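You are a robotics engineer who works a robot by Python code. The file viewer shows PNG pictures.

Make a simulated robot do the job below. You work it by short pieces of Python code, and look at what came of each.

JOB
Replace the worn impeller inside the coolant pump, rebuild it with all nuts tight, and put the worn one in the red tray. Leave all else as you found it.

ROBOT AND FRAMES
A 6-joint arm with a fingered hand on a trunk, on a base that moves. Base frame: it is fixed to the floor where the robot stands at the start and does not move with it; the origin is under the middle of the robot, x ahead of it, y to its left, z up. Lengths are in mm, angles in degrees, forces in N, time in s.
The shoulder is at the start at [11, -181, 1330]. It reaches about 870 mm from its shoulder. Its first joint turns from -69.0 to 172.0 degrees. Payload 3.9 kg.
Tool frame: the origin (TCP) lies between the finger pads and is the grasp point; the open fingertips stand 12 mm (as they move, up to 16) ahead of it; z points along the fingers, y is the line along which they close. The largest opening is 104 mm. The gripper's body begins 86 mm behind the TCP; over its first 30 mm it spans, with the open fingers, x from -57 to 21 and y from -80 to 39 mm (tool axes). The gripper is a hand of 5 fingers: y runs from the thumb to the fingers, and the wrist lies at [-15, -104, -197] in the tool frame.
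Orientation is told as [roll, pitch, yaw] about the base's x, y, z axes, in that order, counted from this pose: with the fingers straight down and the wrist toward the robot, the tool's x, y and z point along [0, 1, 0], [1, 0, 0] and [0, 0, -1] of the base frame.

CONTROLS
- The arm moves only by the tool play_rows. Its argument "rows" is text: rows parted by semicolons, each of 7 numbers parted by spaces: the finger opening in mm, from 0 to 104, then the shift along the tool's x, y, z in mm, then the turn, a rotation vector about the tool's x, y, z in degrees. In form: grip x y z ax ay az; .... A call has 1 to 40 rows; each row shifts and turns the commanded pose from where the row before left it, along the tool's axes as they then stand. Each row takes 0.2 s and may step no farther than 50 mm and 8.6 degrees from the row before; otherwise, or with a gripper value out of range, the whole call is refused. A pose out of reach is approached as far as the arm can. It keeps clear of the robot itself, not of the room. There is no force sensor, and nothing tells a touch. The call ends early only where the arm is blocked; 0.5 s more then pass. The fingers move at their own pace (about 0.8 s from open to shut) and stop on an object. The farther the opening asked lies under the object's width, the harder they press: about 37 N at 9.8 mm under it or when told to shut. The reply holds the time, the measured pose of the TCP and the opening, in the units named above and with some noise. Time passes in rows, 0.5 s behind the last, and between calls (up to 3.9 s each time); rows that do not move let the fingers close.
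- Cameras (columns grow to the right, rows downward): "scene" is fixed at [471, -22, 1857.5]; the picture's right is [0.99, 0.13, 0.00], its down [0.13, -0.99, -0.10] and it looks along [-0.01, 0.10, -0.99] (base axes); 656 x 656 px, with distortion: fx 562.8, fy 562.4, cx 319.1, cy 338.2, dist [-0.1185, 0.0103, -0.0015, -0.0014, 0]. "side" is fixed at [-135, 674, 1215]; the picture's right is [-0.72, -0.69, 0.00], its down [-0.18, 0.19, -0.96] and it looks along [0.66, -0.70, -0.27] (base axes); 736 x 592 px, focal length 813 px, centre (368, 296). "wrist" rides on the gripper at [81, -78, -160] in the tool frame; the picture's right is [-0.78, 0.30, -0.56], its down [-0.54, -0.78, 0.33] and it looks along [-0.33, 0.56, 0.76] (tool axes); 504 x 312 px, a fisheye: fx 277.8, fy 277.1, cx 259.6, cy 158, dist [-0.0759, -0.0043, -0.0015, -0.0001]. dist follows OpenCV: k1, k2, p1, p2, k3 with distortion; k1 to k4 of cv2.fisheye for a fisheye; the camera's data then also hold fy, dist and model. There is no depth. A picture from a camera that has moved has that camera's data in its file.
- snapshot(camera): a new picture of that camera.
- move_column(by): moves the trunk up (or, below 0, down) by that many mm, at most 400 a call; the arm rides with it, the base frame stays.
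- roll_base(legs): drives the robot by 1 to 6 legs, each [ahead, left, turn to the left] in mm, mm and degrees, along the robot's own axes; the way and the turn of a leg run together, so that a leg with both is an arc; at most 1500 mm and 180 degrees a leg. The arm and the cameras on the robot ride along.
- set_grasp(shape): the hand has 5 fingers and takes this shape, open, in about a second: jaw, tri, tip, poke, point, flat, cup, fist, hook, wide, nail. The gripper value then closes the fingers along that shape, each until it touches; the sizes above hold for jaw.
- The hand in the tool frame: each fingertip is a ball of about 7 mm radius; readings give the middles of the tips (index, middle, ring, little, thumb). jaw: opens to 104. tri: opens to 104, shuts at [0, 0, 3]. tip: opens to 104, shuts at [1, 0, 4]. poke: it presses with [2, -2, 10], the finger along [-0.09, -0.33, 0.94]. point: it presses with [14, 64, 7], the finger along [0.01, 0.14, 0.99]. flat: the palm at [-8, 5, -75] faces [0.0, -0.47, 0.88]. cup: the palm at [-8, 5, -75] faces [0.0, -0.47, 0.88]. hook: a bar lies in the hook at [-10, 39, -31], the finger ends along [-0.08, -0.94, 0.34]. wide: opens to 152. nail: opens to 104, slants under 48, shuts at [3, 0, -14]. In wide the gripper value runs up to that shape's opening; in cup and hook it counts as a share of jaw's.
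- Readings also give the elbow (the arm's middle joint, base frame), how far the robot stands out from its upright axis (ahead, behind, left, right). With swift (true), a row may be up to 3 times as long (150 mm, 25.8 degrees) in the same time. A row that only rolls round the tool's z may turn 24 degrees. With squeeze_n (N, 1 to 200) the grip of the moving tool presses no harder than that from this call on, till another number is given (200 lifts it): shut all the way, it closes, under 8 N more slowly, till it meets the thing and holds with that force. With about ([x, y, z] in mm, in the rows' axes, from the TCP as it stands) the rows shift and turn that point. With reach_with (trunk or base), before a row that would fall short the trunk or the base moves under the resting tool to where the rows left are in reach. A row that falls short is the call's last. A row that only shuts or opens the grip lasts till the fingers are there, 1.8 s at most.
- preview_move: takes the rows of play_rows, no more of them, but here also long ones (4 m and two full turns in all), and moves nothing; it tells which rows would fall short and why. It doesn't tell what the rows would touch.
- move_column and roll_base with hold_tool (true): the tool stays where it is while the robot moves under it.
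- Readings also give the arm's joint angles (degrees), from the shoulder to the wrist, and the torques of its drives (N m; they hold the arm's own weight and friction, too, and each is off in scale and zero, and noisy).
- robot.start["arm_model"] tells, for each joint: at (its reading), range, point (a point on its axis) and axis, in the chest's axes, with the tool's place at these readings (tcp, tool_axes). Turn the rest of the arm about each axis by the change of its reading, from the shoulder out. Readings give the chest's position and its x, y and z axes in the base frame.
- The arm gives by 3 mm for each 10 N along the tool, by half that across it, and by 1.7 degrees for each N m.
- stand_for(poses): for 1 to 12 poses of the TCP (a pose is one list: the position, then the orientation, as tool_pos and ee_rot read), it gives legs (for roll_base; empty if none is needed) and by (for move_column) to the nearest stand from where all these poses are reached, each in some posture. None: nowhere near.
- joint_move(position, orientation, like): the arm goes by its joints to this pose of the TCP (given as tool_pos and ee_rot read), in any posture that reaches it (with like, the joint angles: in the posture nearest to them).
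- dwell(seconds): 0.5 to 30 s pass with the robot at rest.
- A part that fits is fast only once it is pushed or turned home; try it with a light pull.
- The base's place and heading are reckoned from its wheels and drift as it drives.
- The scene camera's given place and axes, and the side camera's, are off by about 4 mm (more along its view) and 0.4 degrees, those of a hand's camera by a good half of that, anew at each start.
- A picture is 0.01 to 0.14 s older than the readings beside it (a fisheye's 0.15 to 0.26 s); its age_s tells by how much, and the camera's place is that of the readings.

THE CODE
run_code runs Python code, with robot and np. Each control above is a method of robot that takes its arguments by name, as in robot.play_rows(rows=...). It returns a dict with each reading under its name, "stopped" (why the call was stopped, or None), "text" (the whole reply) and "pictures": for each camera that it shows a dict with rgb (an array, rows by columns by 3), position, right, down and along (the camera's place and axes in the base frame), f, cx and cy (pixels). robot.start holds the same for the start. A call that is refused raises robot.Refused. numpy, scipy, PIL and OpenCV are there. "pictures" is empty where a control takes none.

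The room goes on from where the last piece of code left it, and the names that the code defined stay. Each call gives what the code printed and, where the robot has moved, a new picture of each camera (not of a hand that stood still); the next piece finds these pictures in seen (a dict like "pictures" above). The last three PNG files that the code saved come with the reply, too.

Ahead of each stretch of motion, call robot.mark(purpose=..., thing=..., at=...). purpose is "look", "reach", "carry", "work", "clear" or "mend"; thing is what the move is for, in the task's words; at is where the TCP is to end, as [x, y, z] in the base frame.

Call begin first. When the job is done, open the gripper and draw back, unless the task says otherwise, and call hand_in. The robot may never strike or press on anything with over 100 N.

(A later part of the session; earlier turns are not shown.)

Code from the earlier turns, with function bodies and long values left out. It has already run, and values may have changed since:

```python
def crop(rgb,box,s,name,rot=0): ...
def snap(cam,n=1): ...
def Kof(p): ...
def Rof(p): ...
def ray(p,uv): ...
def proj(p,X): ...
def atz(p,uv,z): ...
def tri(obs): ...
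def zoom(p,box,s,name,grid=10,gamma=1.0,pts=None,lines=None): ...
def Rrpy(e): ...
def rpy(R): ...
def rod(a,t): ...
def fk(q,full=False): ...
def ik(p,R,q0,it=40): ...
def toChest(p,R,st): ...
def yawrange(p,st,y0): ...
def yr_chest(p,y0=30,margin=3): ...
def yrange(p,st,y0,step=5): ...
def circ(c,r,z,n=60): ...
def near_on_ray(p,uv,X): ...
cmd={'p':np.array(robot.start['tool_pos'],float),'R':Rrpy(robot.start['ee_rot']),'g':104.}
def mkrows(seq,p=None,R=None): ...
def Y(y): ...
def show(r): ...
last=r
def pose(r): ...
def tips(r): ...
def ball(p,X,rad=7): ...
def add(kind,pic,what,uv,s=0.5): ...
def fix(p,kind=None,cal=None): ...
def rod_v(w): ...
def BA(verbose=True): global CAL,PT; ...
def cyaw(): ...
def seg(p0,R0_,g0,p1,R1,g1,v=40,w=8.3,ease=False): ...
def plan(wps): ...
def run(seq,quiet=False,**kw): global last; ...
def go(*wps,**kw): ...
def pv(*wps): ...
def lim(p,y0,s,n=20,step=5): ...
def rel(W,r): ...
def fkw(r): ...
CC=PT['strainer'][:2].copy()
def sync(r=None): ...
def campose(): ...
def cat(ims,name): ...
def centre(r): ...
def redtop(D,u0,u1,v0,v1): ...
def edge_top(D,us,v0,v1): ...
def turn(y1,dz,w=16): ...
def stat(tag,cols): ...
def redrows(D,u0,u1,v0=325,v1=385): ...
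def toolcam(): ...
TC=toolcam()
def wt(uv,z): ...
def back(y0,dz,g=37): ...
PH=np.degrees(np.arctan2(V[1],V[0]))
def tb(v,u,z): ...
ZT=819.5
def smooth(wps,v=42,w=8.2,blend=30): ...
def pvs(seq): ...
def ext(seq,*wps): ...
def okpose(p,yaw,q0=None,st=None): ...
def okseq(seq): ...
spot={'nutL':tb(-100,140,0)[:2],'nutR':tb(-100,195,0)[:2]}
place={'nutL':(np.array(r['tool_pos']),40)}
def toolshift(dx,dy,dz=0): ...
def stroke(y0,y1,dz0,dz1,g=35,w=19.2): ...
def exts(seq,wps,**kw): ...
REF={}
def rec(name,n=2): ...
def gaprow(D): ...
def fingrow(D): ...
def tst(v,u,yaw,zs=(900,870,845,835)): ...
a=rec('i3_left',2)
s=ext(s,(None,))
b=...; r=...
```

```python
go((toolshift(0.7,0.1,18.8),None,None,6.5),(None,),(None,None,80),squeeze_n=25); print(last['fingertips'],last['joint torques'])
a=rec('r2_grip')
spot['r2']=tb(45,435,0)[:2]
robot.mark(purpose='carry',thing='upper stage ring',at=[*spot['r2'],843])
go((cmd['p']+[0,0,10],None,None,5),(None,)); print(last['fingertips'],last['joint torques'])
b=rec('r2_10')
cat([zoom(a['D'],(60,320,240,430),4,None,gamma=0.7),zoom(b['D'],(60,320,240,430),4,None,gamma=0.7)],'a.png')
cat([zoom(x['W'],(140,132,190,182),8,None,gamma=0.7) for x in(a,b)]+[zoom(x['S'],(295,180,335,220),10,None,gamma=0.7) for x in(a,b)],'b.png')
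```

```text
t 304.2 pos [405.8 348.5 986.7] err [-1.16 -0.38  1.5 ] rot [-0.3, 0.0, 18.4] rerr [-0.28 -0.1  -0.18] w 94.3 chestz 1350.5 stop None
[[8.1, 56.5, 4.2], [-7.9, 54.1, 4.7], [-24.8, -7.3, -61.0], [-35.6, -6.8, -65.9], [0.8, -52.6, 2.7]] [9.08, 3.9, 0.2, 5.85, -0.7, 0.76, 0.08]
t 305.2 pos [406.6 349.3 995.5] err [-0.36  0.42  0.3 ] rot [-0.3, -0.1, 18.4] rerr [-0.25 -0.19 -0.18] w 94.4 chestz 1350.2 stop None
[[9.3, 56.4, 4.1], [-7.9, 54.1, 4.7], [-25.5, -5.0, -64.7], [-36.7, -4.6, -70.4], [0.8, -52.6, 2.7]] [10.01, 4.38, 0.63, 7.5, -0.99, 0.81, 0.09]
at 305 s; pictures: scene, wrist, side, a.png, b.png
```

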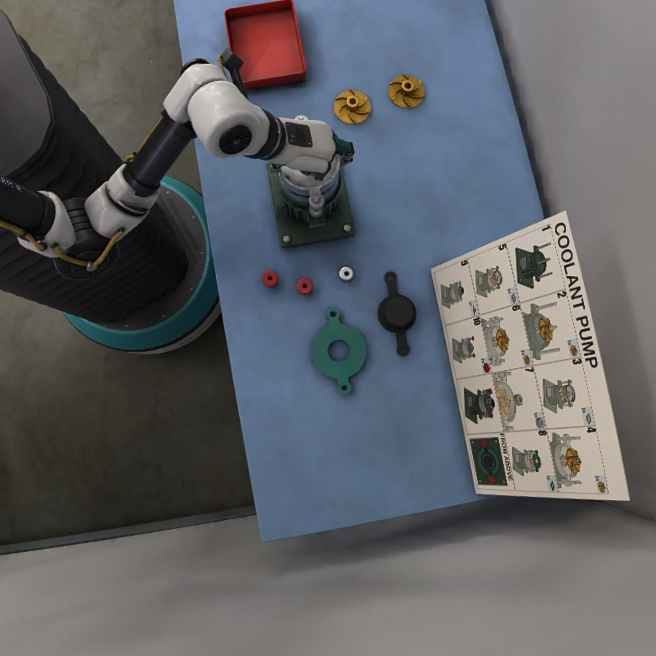

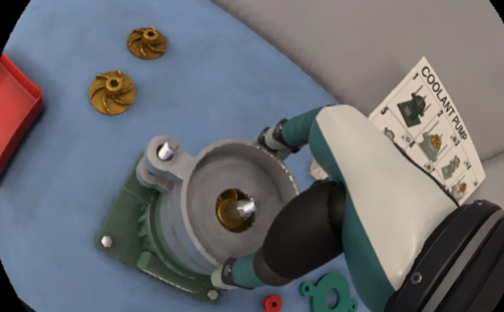

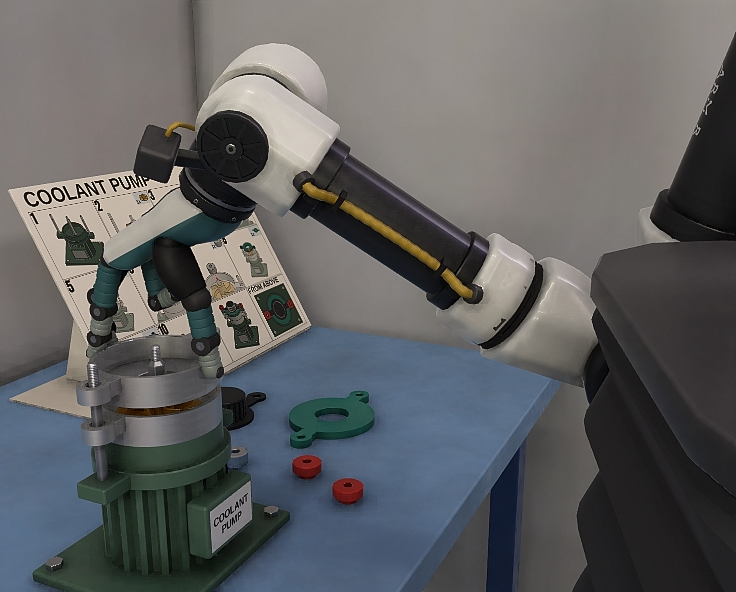

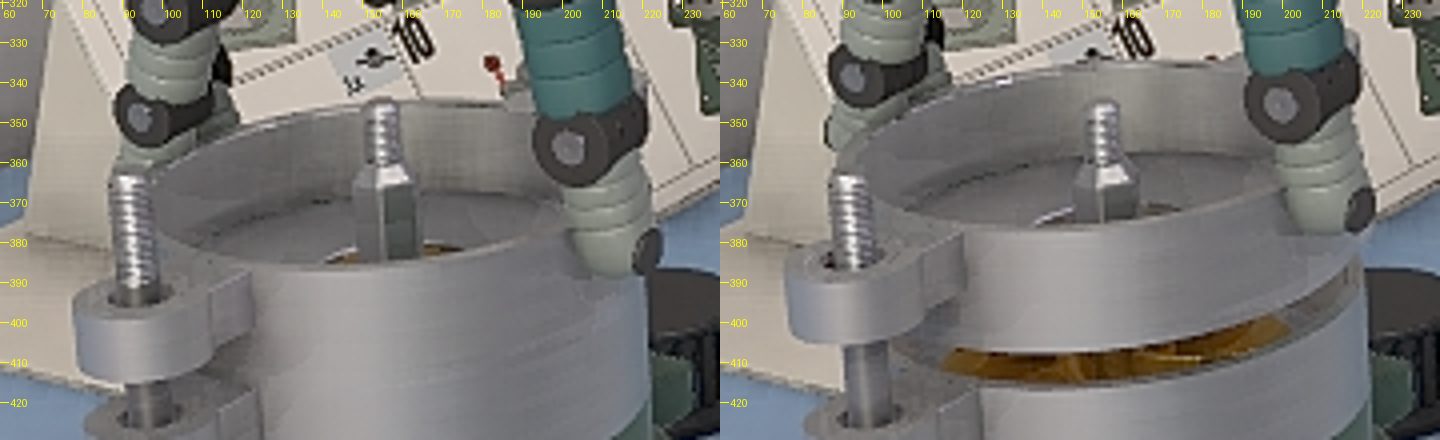

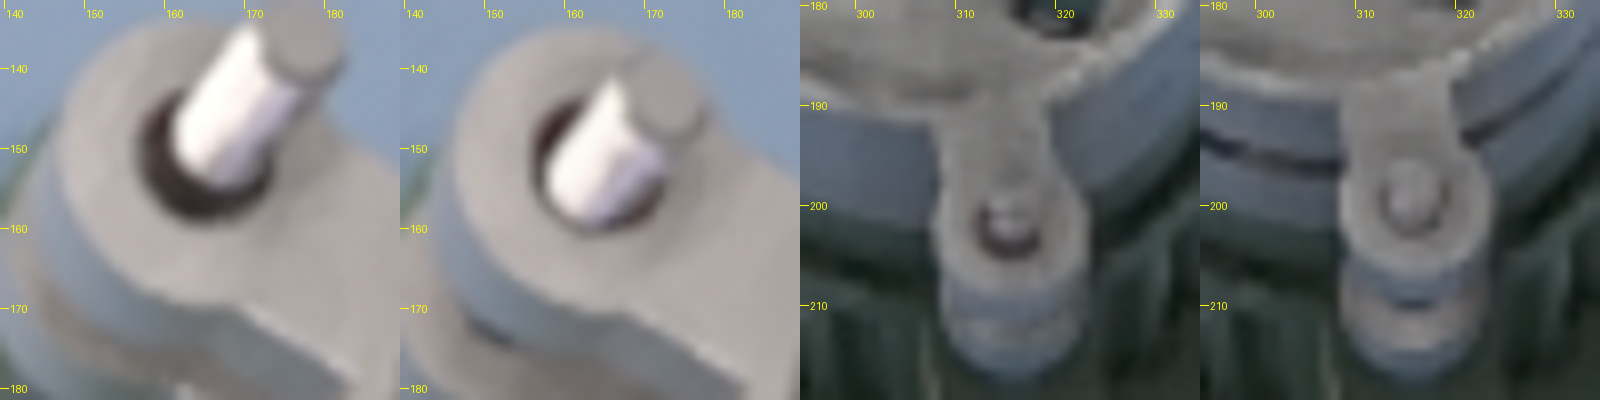

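```python
go((cmd['p']+[0,0,34],None,None,6),(None,)); print(last['fingertips'],last['joint torques'])
b=rec('r2_up',3)
cat([zoom(b['D'],(60,280,240,430),4.5,None,gamma=0.7),zoom(b['W'],(130,120,330,312),3.5,None,gamma=0.7)],'a.png')
for sp,yw in (((45,435),-8),((30,440),0),((50,425),-5)):
    s=smooth([(cmd['p']+[0,0,32],),(tb(105,200,1060),10),(tb(105,370,960),-5),(tb(*sp,885),yw),(tb(*sp,843),yw)],v=38); okseq(s); pvs(s)
```

```text
t 306.9 pos [ 406.8  349.  1030. ] err [-0.16  0.12  0.8 ] rot [-0.3, -0.1, 18.4] rerr [-0.25 -0.19 -0.18] w 94.4 chestz 1350.2 stop None
[[9.3, 56.4, 4.1], [-7.9, 54.1, 4.7], [-25.7, -5.2, -65.7], [-36.7, -4.7, -70.7], [0.8, -52.6, 2.7]] [11.34, 3.43, 0.62, 6.41, -1.09, 0.75, 0.03]
17 every row is in reach
18 every row is in reach
17 every row is in reach
at 307 s; pictures: scene, wrist, side, a.png
```

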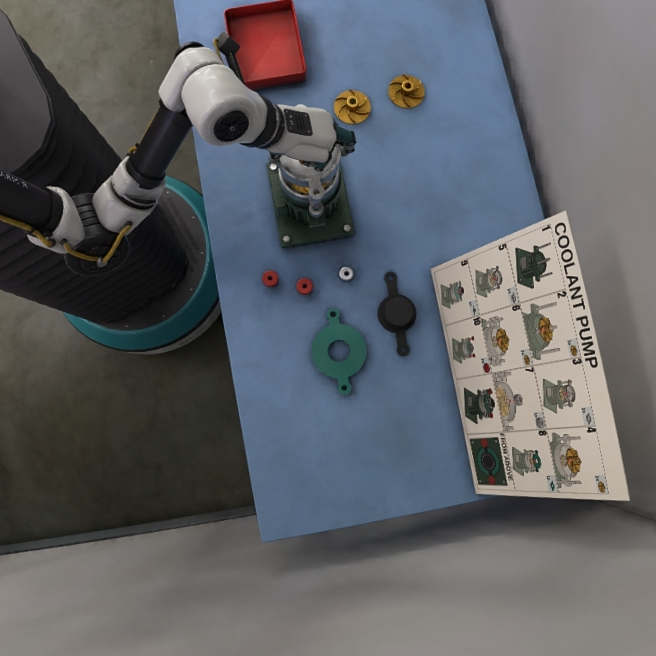

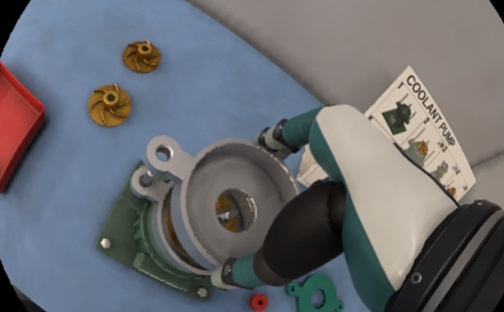

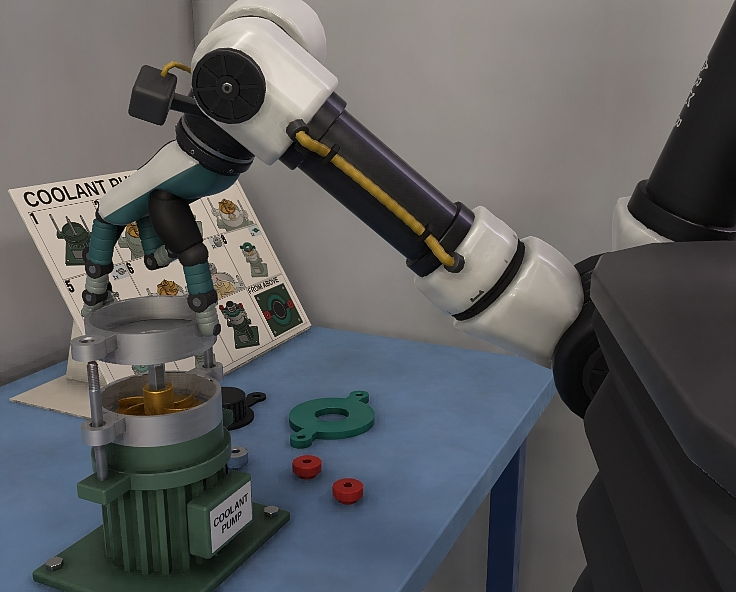

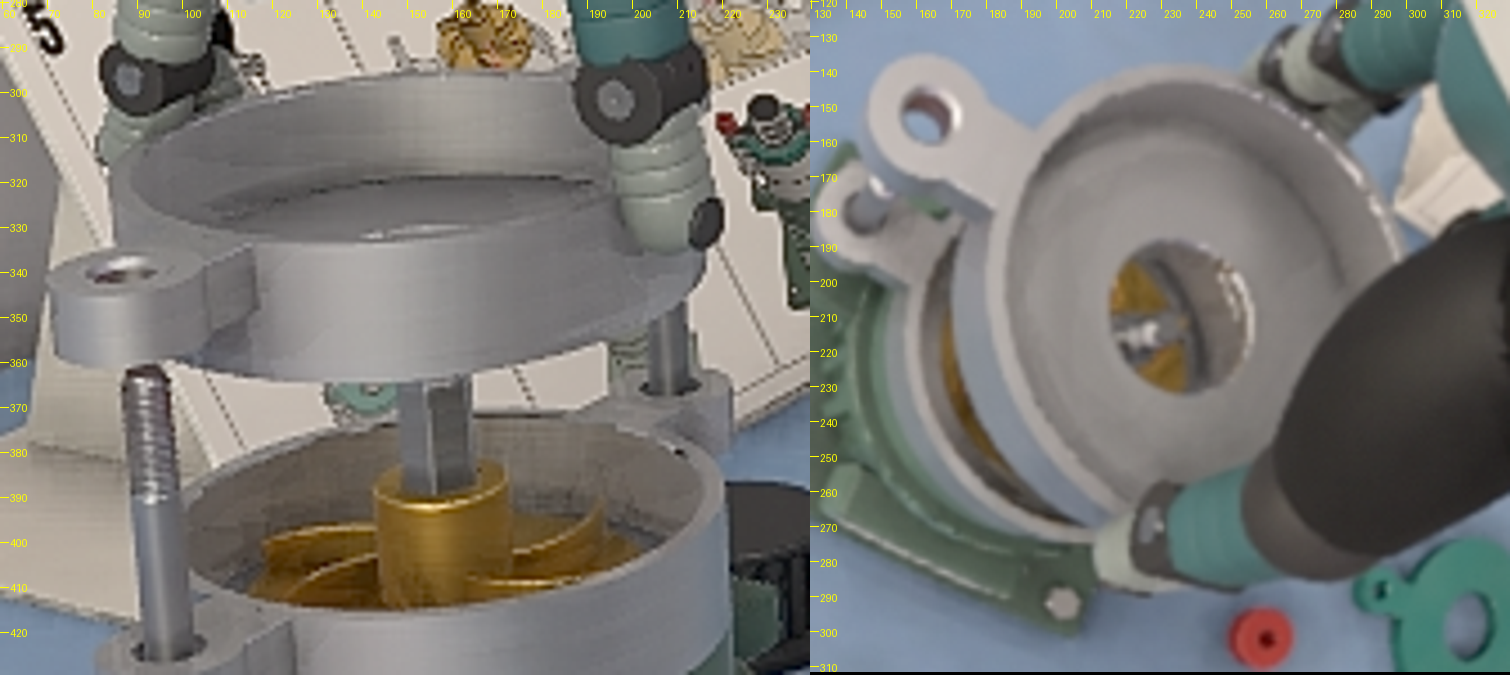

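```python
s=smooth([(cmd['p']+[0,0,32],),(tb(105,200,1060),10),(tb(105,370,960),-5),([*spot['r2'],890],-8),([*spot['r2'],850],-8)],v=38); s=ext(s,(None,))
r=run(s); b=rec('r2_hover2'); u,v=proj(fix(b['D']),[*spot['r2'],830]).astype(int)
S8=snap('scene',6);D8=snap('side',4)
zoom(b['D'],(u-75,v-50,u+75,v+35),6,'a.png',gamma=0.7,lines=[proj(fix(b['D']),circ(cmd['p'],50,ZT))])
cat([zoom(S8,(280,140,336,200),12,None,gamma=0.9),zoom(D8,(100,335,215,425),8,None,gamma=0.7)],'b.png')
```

```text
t 311.5 pos [587.6 -50.7 849.5] err [-0.71 -0.88 -0.5 ] rot [-0.3, 0.1, -8.3] rerr [-0.28  0.14 -0.3 ] w 94.9 chestz 1350.4 stop None
at 312 s; pictures: scene, wrist, side, a.png, b.png
```

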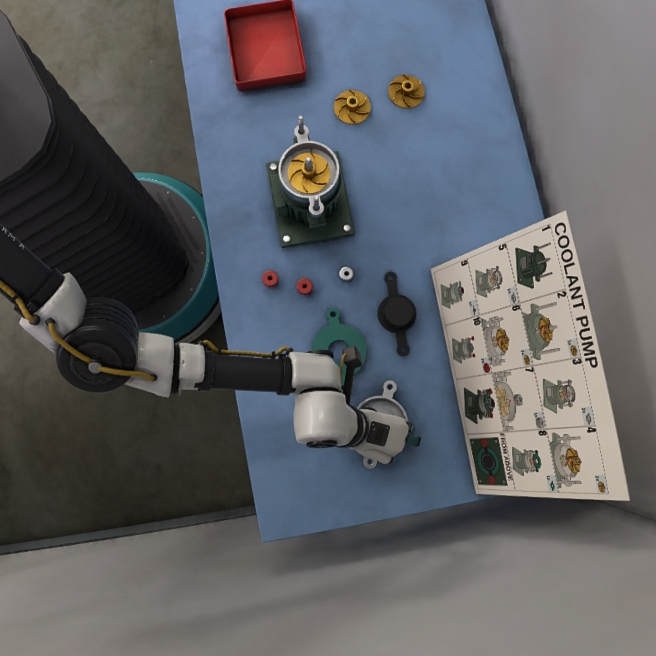

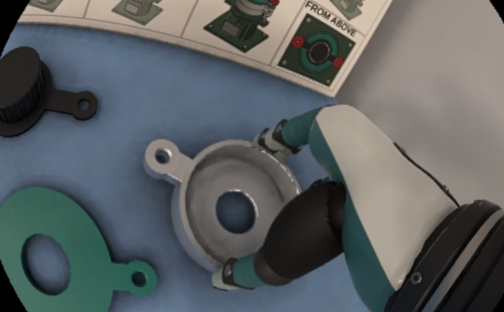

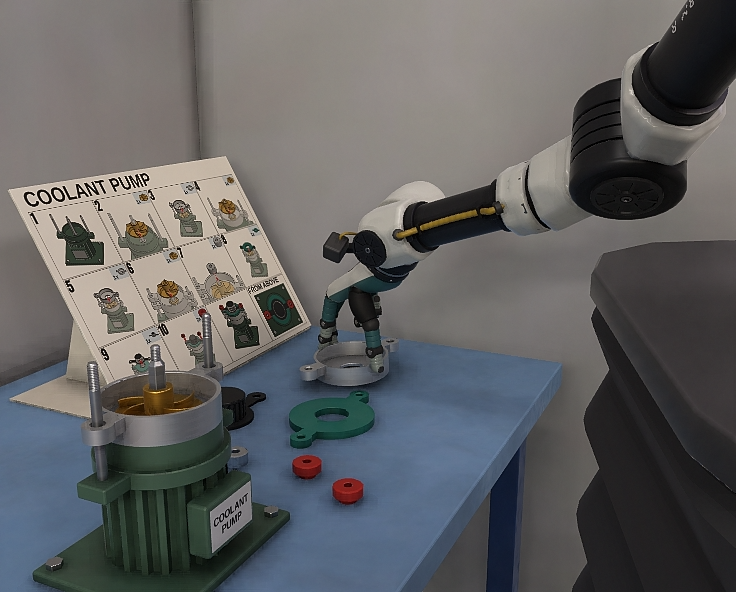

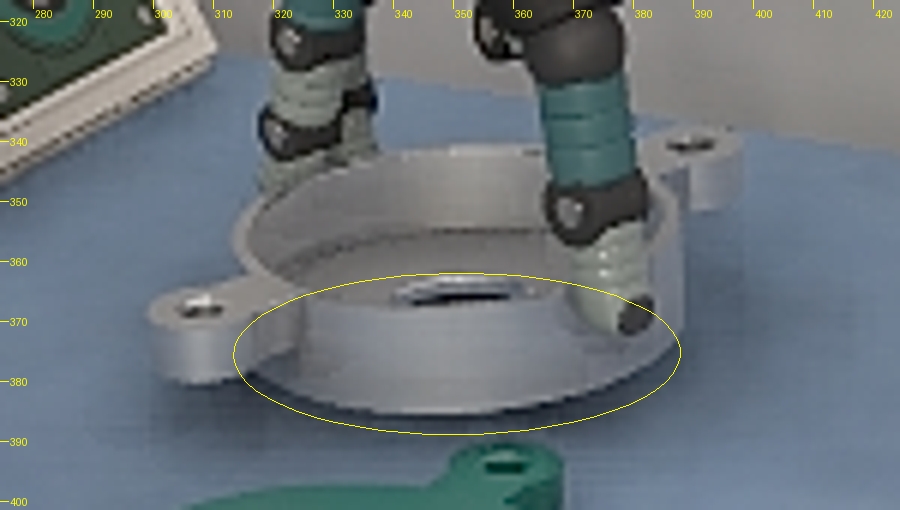

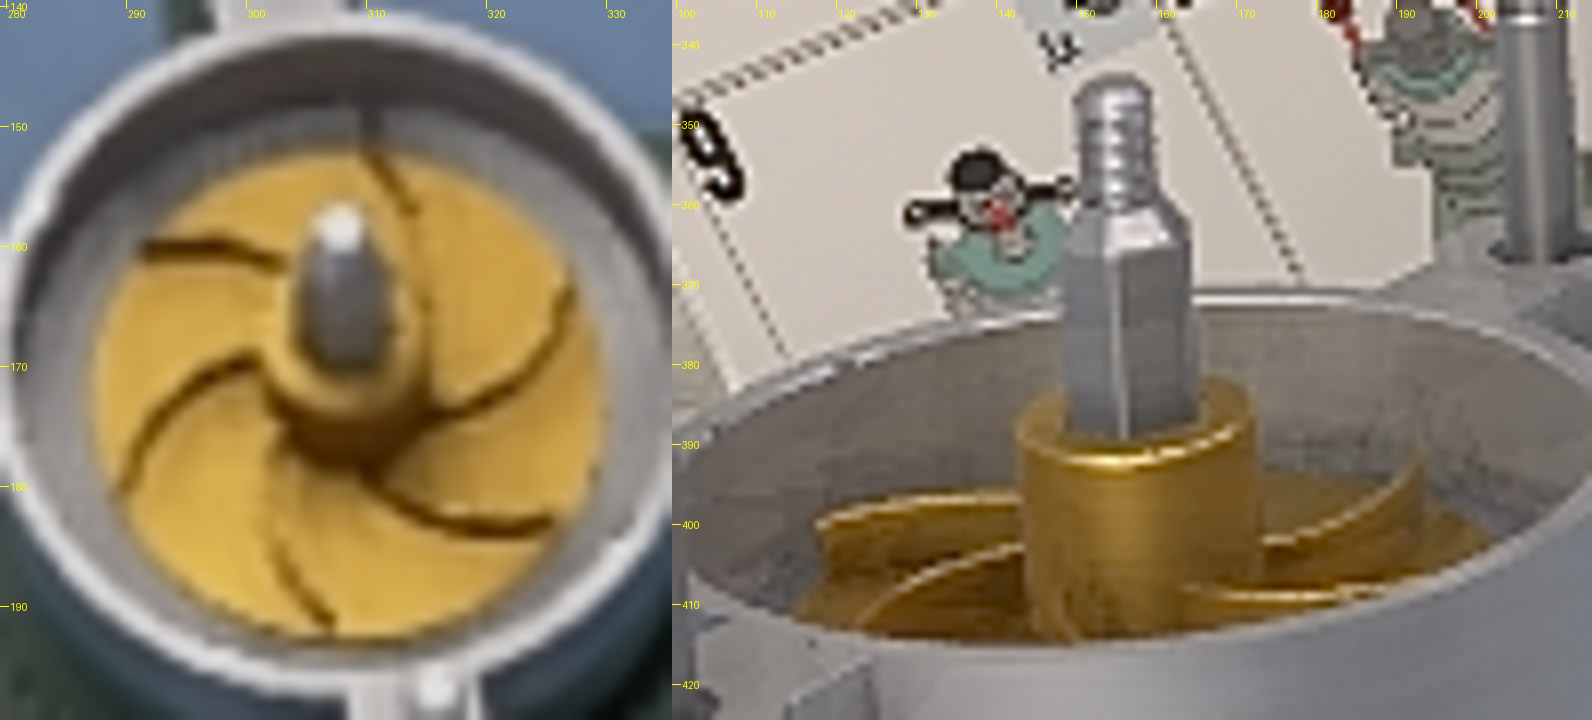

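```python
r=go((cmd['p']+[0,0,-6.3],None,None,3.2),(None,)); a=rec('r2_set',2); print(r['joint torques'],REF['r2_hover2']['r']['joint torques'])
place['r2']=(cmd['p'].copy(),-8)
robot.mark(purpose='clear',thing='upper stage ring',at=[*spot['r2'],880])
go((None,None,104),(cmd['p']+[0,0,20],None,None,10),(None,),quiet=True); a=rec('r2_left',2)
robot.mark(purpose='reach',thing='middle impeller',at=[*CC,968])
s=smooth([([*spot['r2'],895],-8,100),(tb(105,370,960),-3,75),(tb(100,190,1050),12,45),([*CC,1045],PH,36),([*CC,990],PH,36)]); s=ext(s,(None,))
if okseq(s) and pvs(s):
    r=run(s)
    b=rec('i2_hover',3);W,D=b['W'],b['D'];print(last['fingertips'],campose()[0]); T=tips(r); z=cmd['p'][2]
    cat([zoom(D,(100,320,220,420),6,None,gamma=0.7,lines=[ball(fix(D),x) for x in T]),zoom(W,(170,150,300,270),6,None,gamma=0.7,lines=[proj(TC,circ([0,0],11.7,z-969)),proj(TC,circ([0,0],3.5,z-1003))])],'b.png')
```

```text
t 312.5 pos [586.9 -50.8 845.1] err [-1.41 -0.98  1.4 ] rot [-0.2, 0.1, -8.3] rerr [-0.18  0.13 -0.3 ] w 94.9 chestz 1350.4 stop None
[7.58, 17.43, 0.24, 3.81, -0.84, 0.71, 0.01] [7.45, 18.81, 0.33, 4.37, -1.09, 0.9, 0.1]
17 every row is in reach
t 325.3 pos [406.4 347.3 989.4] err [-0.69 -0.88 -0.6 ] rot [0.2, -0.2, 18.2] rerr [ 0.25 -0.13 -0.37] w 36.1 chestz 1349.8 stop None
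[[9.0, 25.6, 4.0], [-8.5, 24.8, 3.8], [-24.8, -7.0, -55.0], [-35.5, -8.0, -61.4], [-0.4, -25.8, 3.3]] [405.87 346.36 989.54]
at 325 s; pictures: scene, wrist, side, b.png
```

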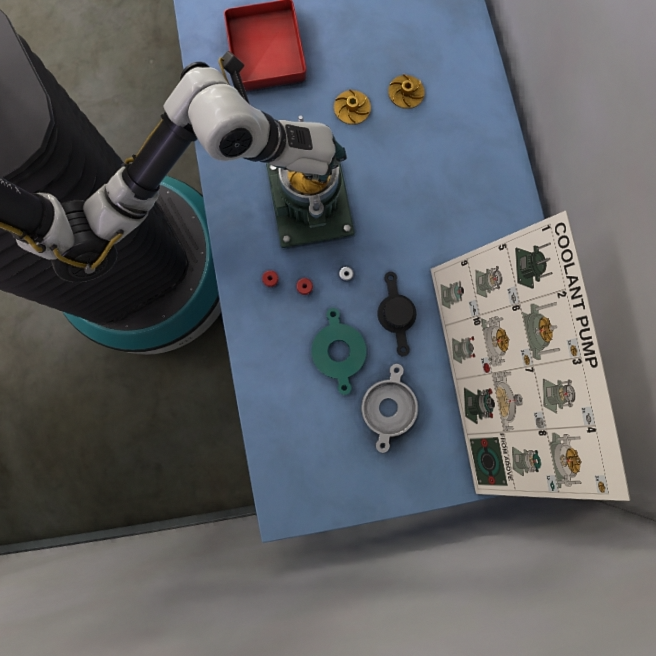

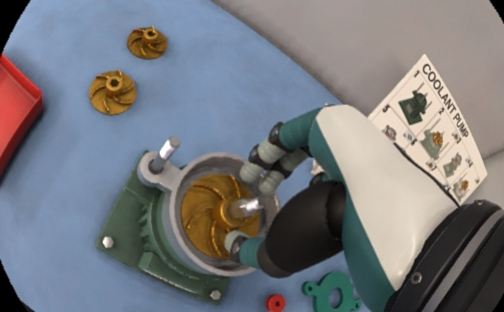

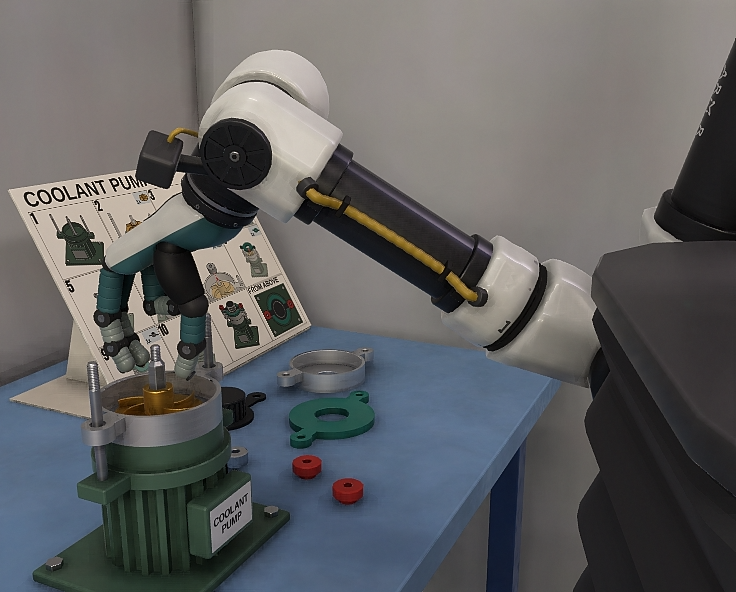

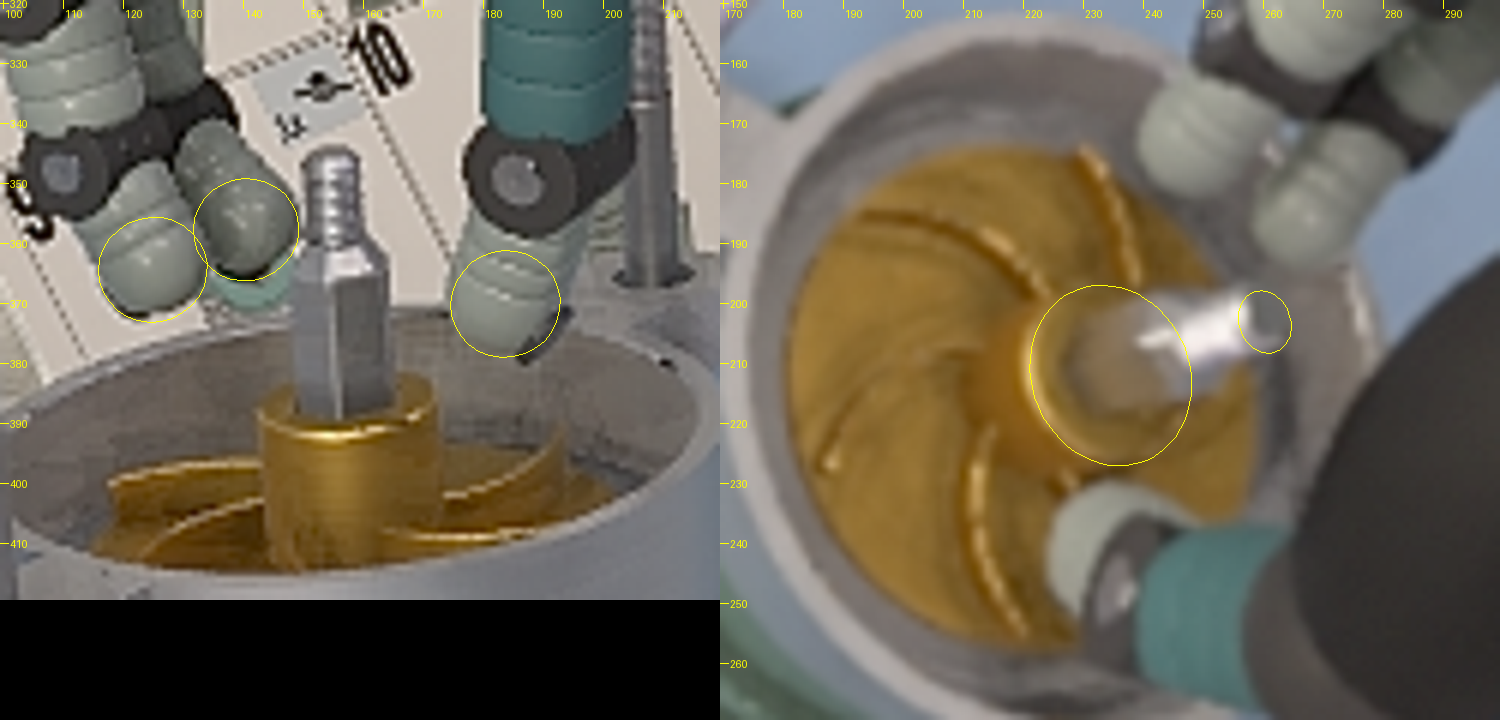

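```python
p1=toolshift(0.2,0.7,22)
go((p1+[0,0,6],None,33,10),(p1,None,33,6),(None,),(None,None,10),squeeze_n=15); print(last['fingertips'],centre(last))
a=rec('i2_grip')
robot.mark(purpose='carry',thing='middle impeller',at=list(tb(150,-270,844)))
go((cmd['p']+[0,0,24],None,None,5),(None,)); print(last['fingertips'],last['joint torques'])
b=rec('i2_24')
cat([zoom(a['D'],(100,330,220,420),6,None,gamma=0.7),zoom(b['D'],(100,330,220,420),6,None,gamma=0.7)],'a.png')
```

```text
t 327.9 pos [407.1 348.9 967.8] err [-0.59  0.3  -0.2 ] rot [0.2, -0.2, 18.2] rerr [ 0.25 -0.13 -0.37] w 17.6 chestz 1349.8 stop None
[[8.0, 14.0, 4.5], [-8.3, 12.7, 3.3], [-25.1, -6.6, -60.3], [-36.7, -6.7, -66.9], [0.2, -16.6, 3.0]] (array([ 0.95, -0.5 ]), np.float64(16.11947053551537), array([406.34, 349.67, 964.2 ]))
t 329.3 pos [407.6 349.1 992.8] err [-0.09  0.5   0.8 ] rot [0.1, -0.2, 18.2] rerr [ 0.16 -0.16 -0.37] w 16.1 chestz 1350.4 stop None
[[8.0, 14.0, 4.5], [-8.9, 11.4, 3.2], [-24.7, -4.8, -66.0], [-37.1, -5.9, -69.9], [0.2, -16.6, 3.0]] [11.89, 4.27, 0.46, 7.94, -0.94, 1.62, 0.18]
at 329 s; pictures: scene, wrist, side, a.png
```

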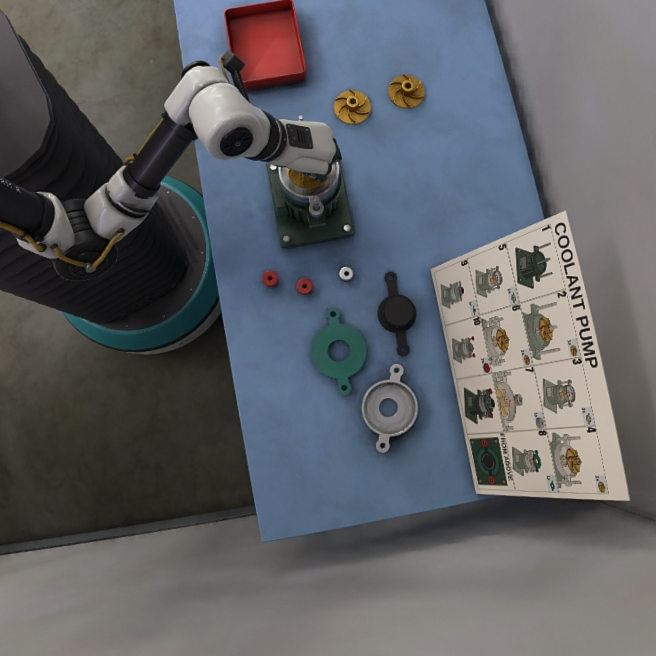

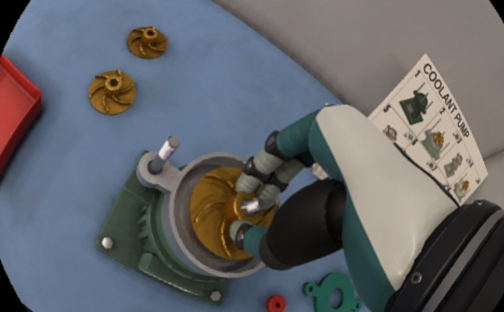

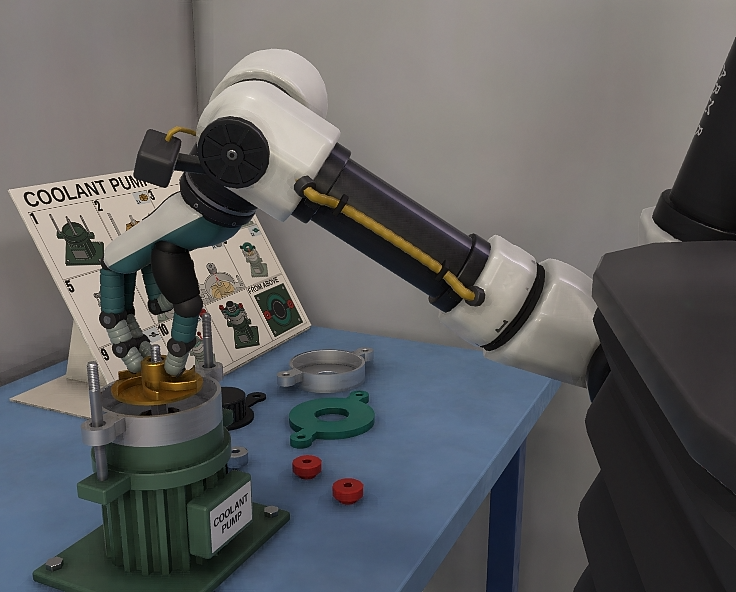

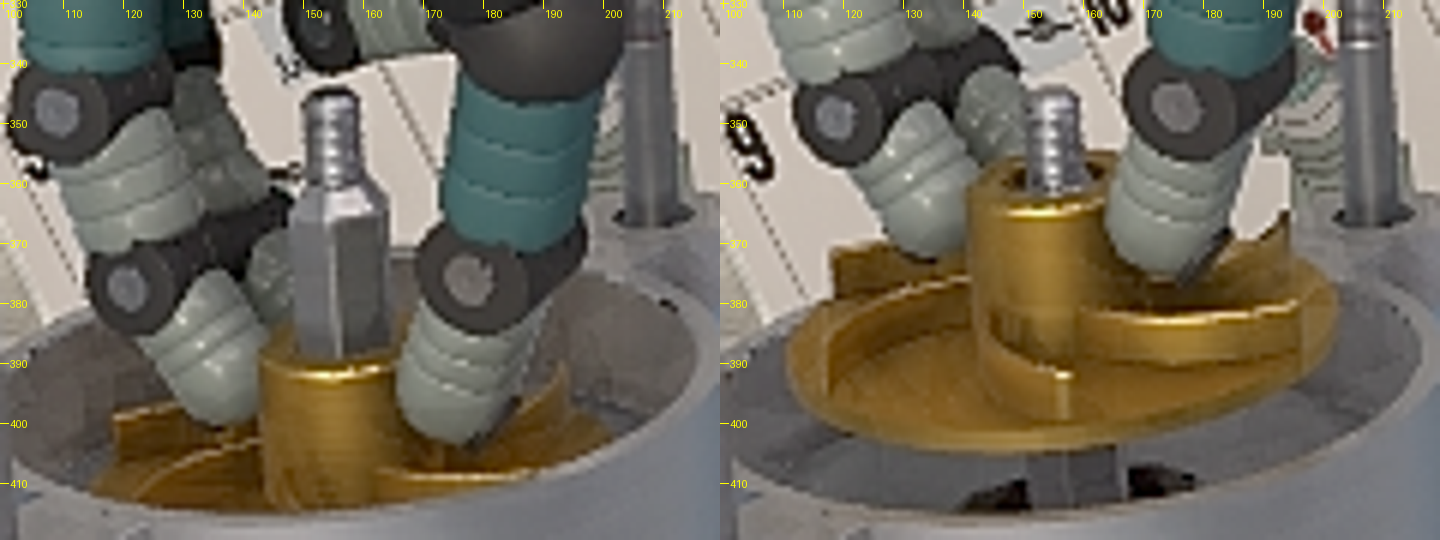

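```python
go((toolshift(-0.2,-0.4,-20),None,None,5),(toolshift(-0.2,-0.4,-39),None,None,6.5),(None,)); print(last['fingertips'],last['joint torques'])
b=rec('i2_up',3)
cat([zoom(b['D'],(100,290,220,420),5,None,gamma=0.7),zoom(b['W'],(180,150,300,270),5,None,gamma=0.7)],'a.png')
for sp,yw in (((140,-275),30),((120,-275),40),((25,-175),55),((190,-85),0),((150,105),90)):
    s=smooth([(cmd['p']+[0,0,20],),(tb(sp[0],sp[1],1040),yw),(tb(*sp,843),yw)],v=38); print(sp,yw,end=' '); pvs(s)
```

```text
t 331.4 pos [ 409.1  348.8 1032.4] err [1.72 0.52 1.4 ] rot [0.2, -0.2, 18.2] rerr [ 0.25 -0.13 -0.37] w 17.1 chestz 1351.1 stop None
[[8.0, 14.0, 4.5], [-9.3, 13.3, 3.5], [-24.7, -4.8, -66.0], [-37.1, -5.9, -69.9], [-0.9, -16.0, 1.8]] [10.5, 4.14, 0.43, 6.9, -1.02, 0.91, 0.08]
(140, -275) 30 15 every row is in reach
(120, -275) 40 15 every row is in reach
(25, -175) 55 11 every row is in reach
(190, -85) 0 12 every row is in reach
(150, 105) 90 15 would fall short: row 13, 14, 15 (row 13: the arm is stretched; short by 36.0 mm and 0.0 degrees; the last pose is in reach with the trunk moved by -200.0 mm; with reach_with the robot looks for a place from which the rows are in reach)
at 331 s; pictures: scene, wrist, side, a.png
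```

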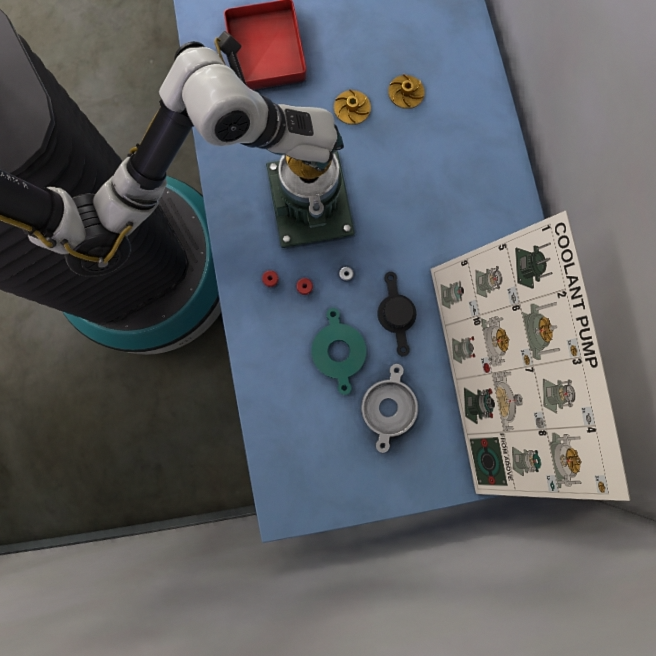

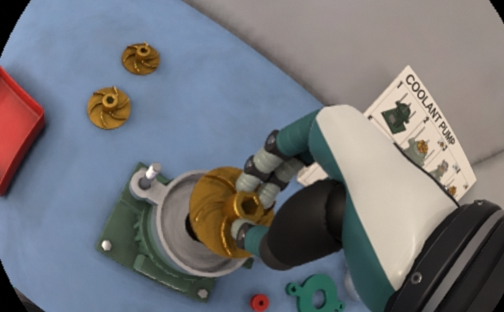

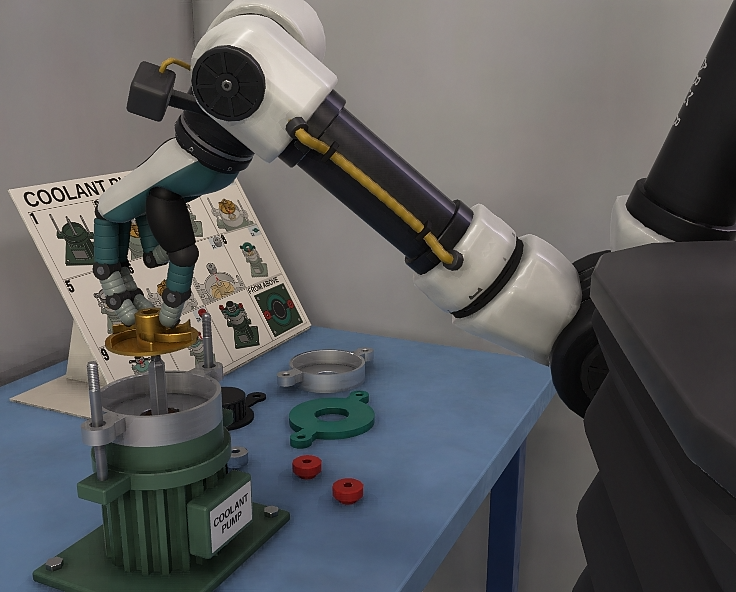

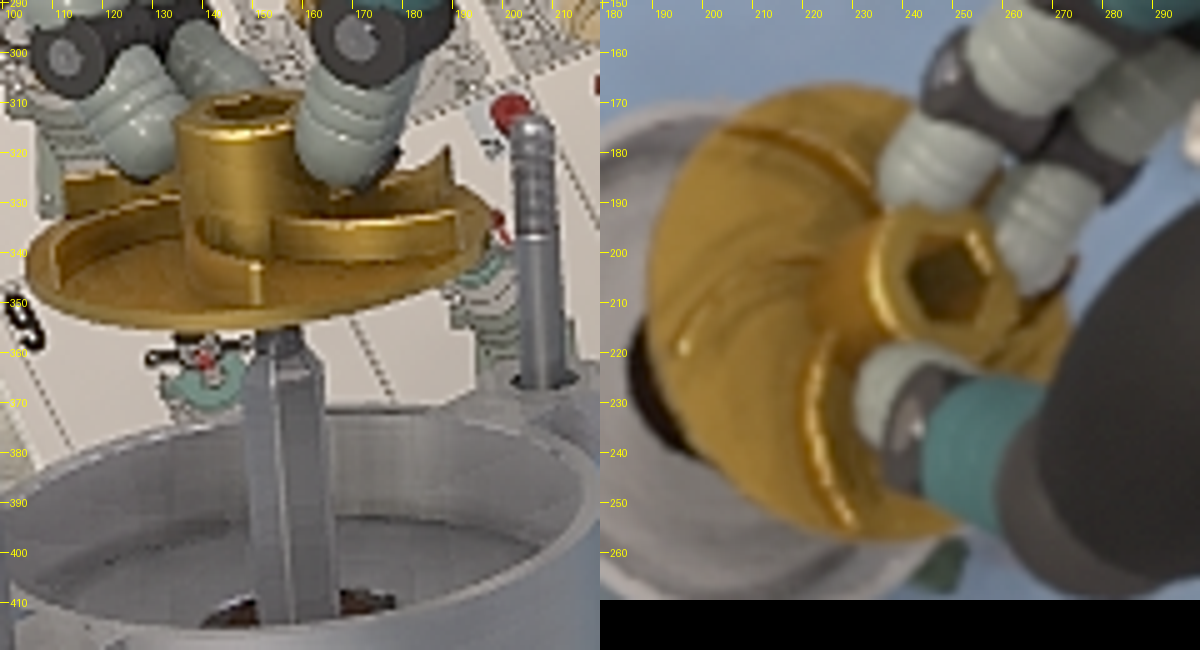

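```python
spot['i2']=tb(125,-275,0)[:2]
robot.mark(purpose='carry',thing='middle impeller',at=[*spot['i2'],844])
s=smooth([(cmd['p']+[0,0,20],),(tb(110,-170,1045),26),([*spot['i2'],960],35),([*spot['i2'],851],35)],v=38); s=ext(s,(None,))
if okseq(s) | pvs(s):
    r=run(s); b=rec('i2_hover2',2)
    r=go((cmd['p']+[0,0,-7.6],None,None,4),(None,)); a=rec('i2_set',2); print(r['joint torques'],REF['i2_hover2']['r']['joint torques'])
    cat([zoom(x['W'],(180,150,300,270),5,None,gamma=0.7) for x in(b,a)],'a.png')
```

```text
14 every row is in reach
t 334.6 pos [439.5 650.1 851.9] err [1.52 1.42 0.9 ] rot [-0.2, 0.2, 34.7] rerr [-0.28  0.05 -0.3 ] w 16.7 chestz 1350.6 stop None
t 336.1 pos [439.2 647.5 843.8] err [ 1.22 -1.18  0.4 ] rot [0.0, 0.1, 34.8] rerr [-0.06  0.08 -0.2 ] w 16.7 chestz 1350.6 stop None
[17.92, -3.66, 0.38, 7.41, -0.87, 0.58, 0.02] [19.17, -3.13, 0.58, 8.5, -1.04, 0.87, 0.07]
at 336 s; pictures: scene, wrist, side, a.png
```

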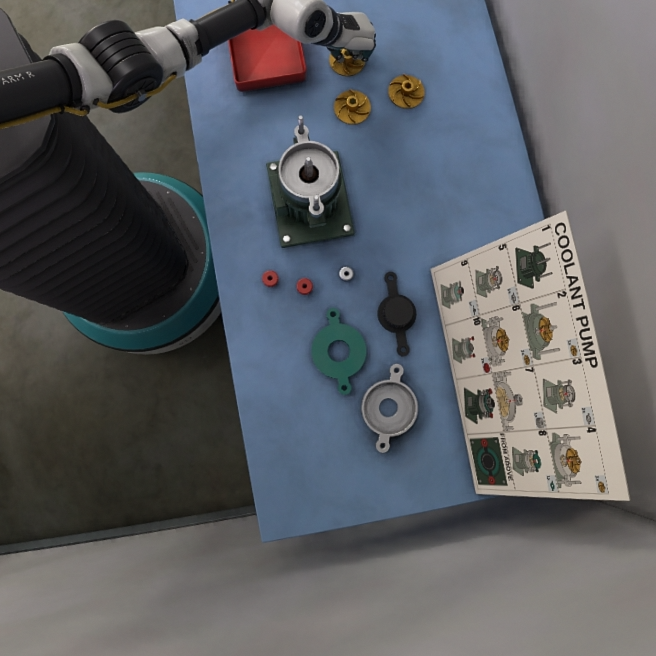

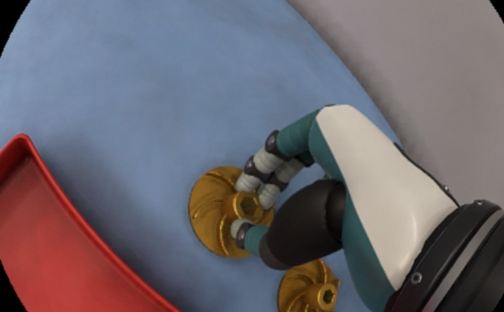

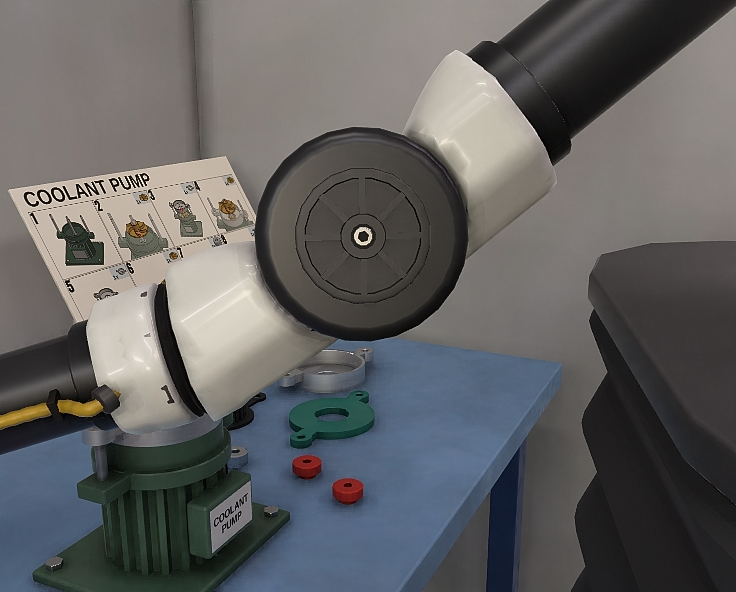

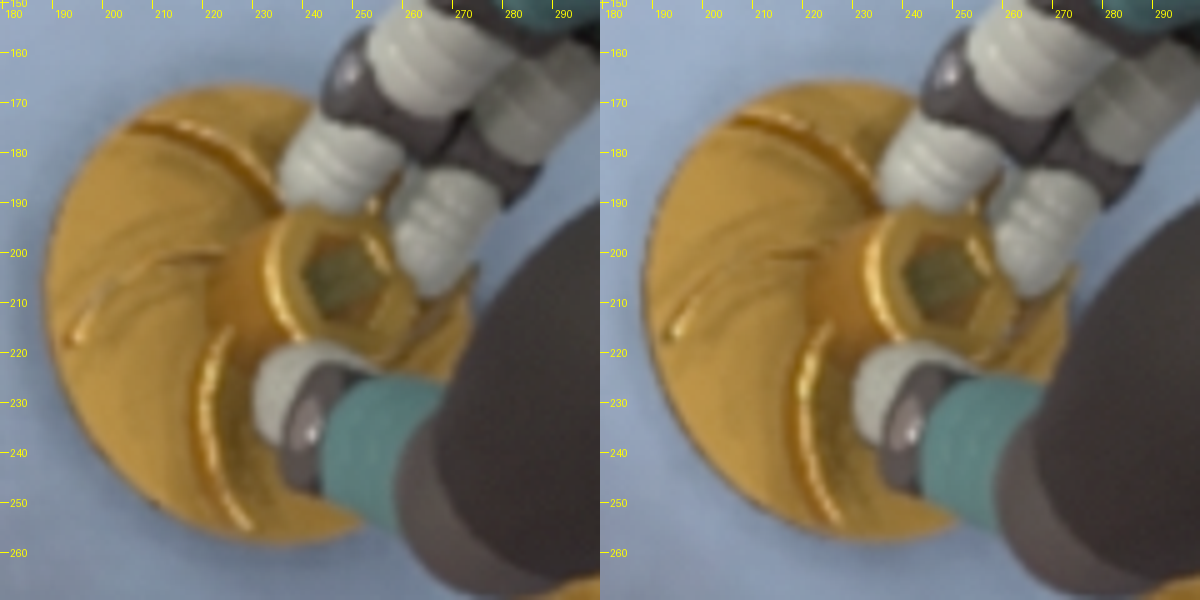

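```python
place['i2']=(cmd['p'].copy(),35)
robot.mark(purpose='clear',thing='middle impeller',at=[*spot['i2'],880])
go((None,None,36),(cmd['p']+[0,0,22],None,None,22),(None,),quiet=True); a=rec('i2_left',2)
robot.mark(purpose='reach',thing='lower stage ring',at=[*CC,962])
s=smooth([([*spot['i2'],960],33,60),(tb(105,-170,1045),24,90),([*CC,1045],PH,104),([*CC,980],PH,104)]); s=ext(s,(None,))
if pvs(s):
    r=run(s)
    b=rec('r1_hover',3);W,D=b['W'],b['D'];print(last['fingertips'],campose()[0]); T=tips(r); z=cmd['p'][2]
    cat([zoom(D,(60,310,240,450),5,None,gamma=0.7,lines=[ball(fix(D),x) for x in T]+[proj(fix(D),circ(CC,50,963.3))]),zoom(W,(130,120,330,312),4,None,gamma=0.7,lines=[proj(TC,circ([0,0],50,z-963.3)),proj(TC,circ([68,0],5.5,z-963.3)),proj(TC,circ([68,0],3.5,z-1011.7)),proj(TC,circ([0,0],3.5,z-1003))])],'a.png')
```

```text
14 every row is in reach
t 341.7 pos [407.2 347.9 981. ] err [ 0.11 -0.28  1.  ] rot [0.0, -0.1, 18.3] rerr [ 0.03 -0.09 -0.28] w 98.1 chestz 1351.6 stop None
[[8.2, 54.3, 3.4], [-9.2, 59.5, 3.8], [-25.0, -7.3, -55.9], [-35.8, -7.5, -62.6], [0.2, -60.2, 2.1]] [407.   349.7  980.59]
at 342 s; pictures: scene, wrist, side, a.png
```

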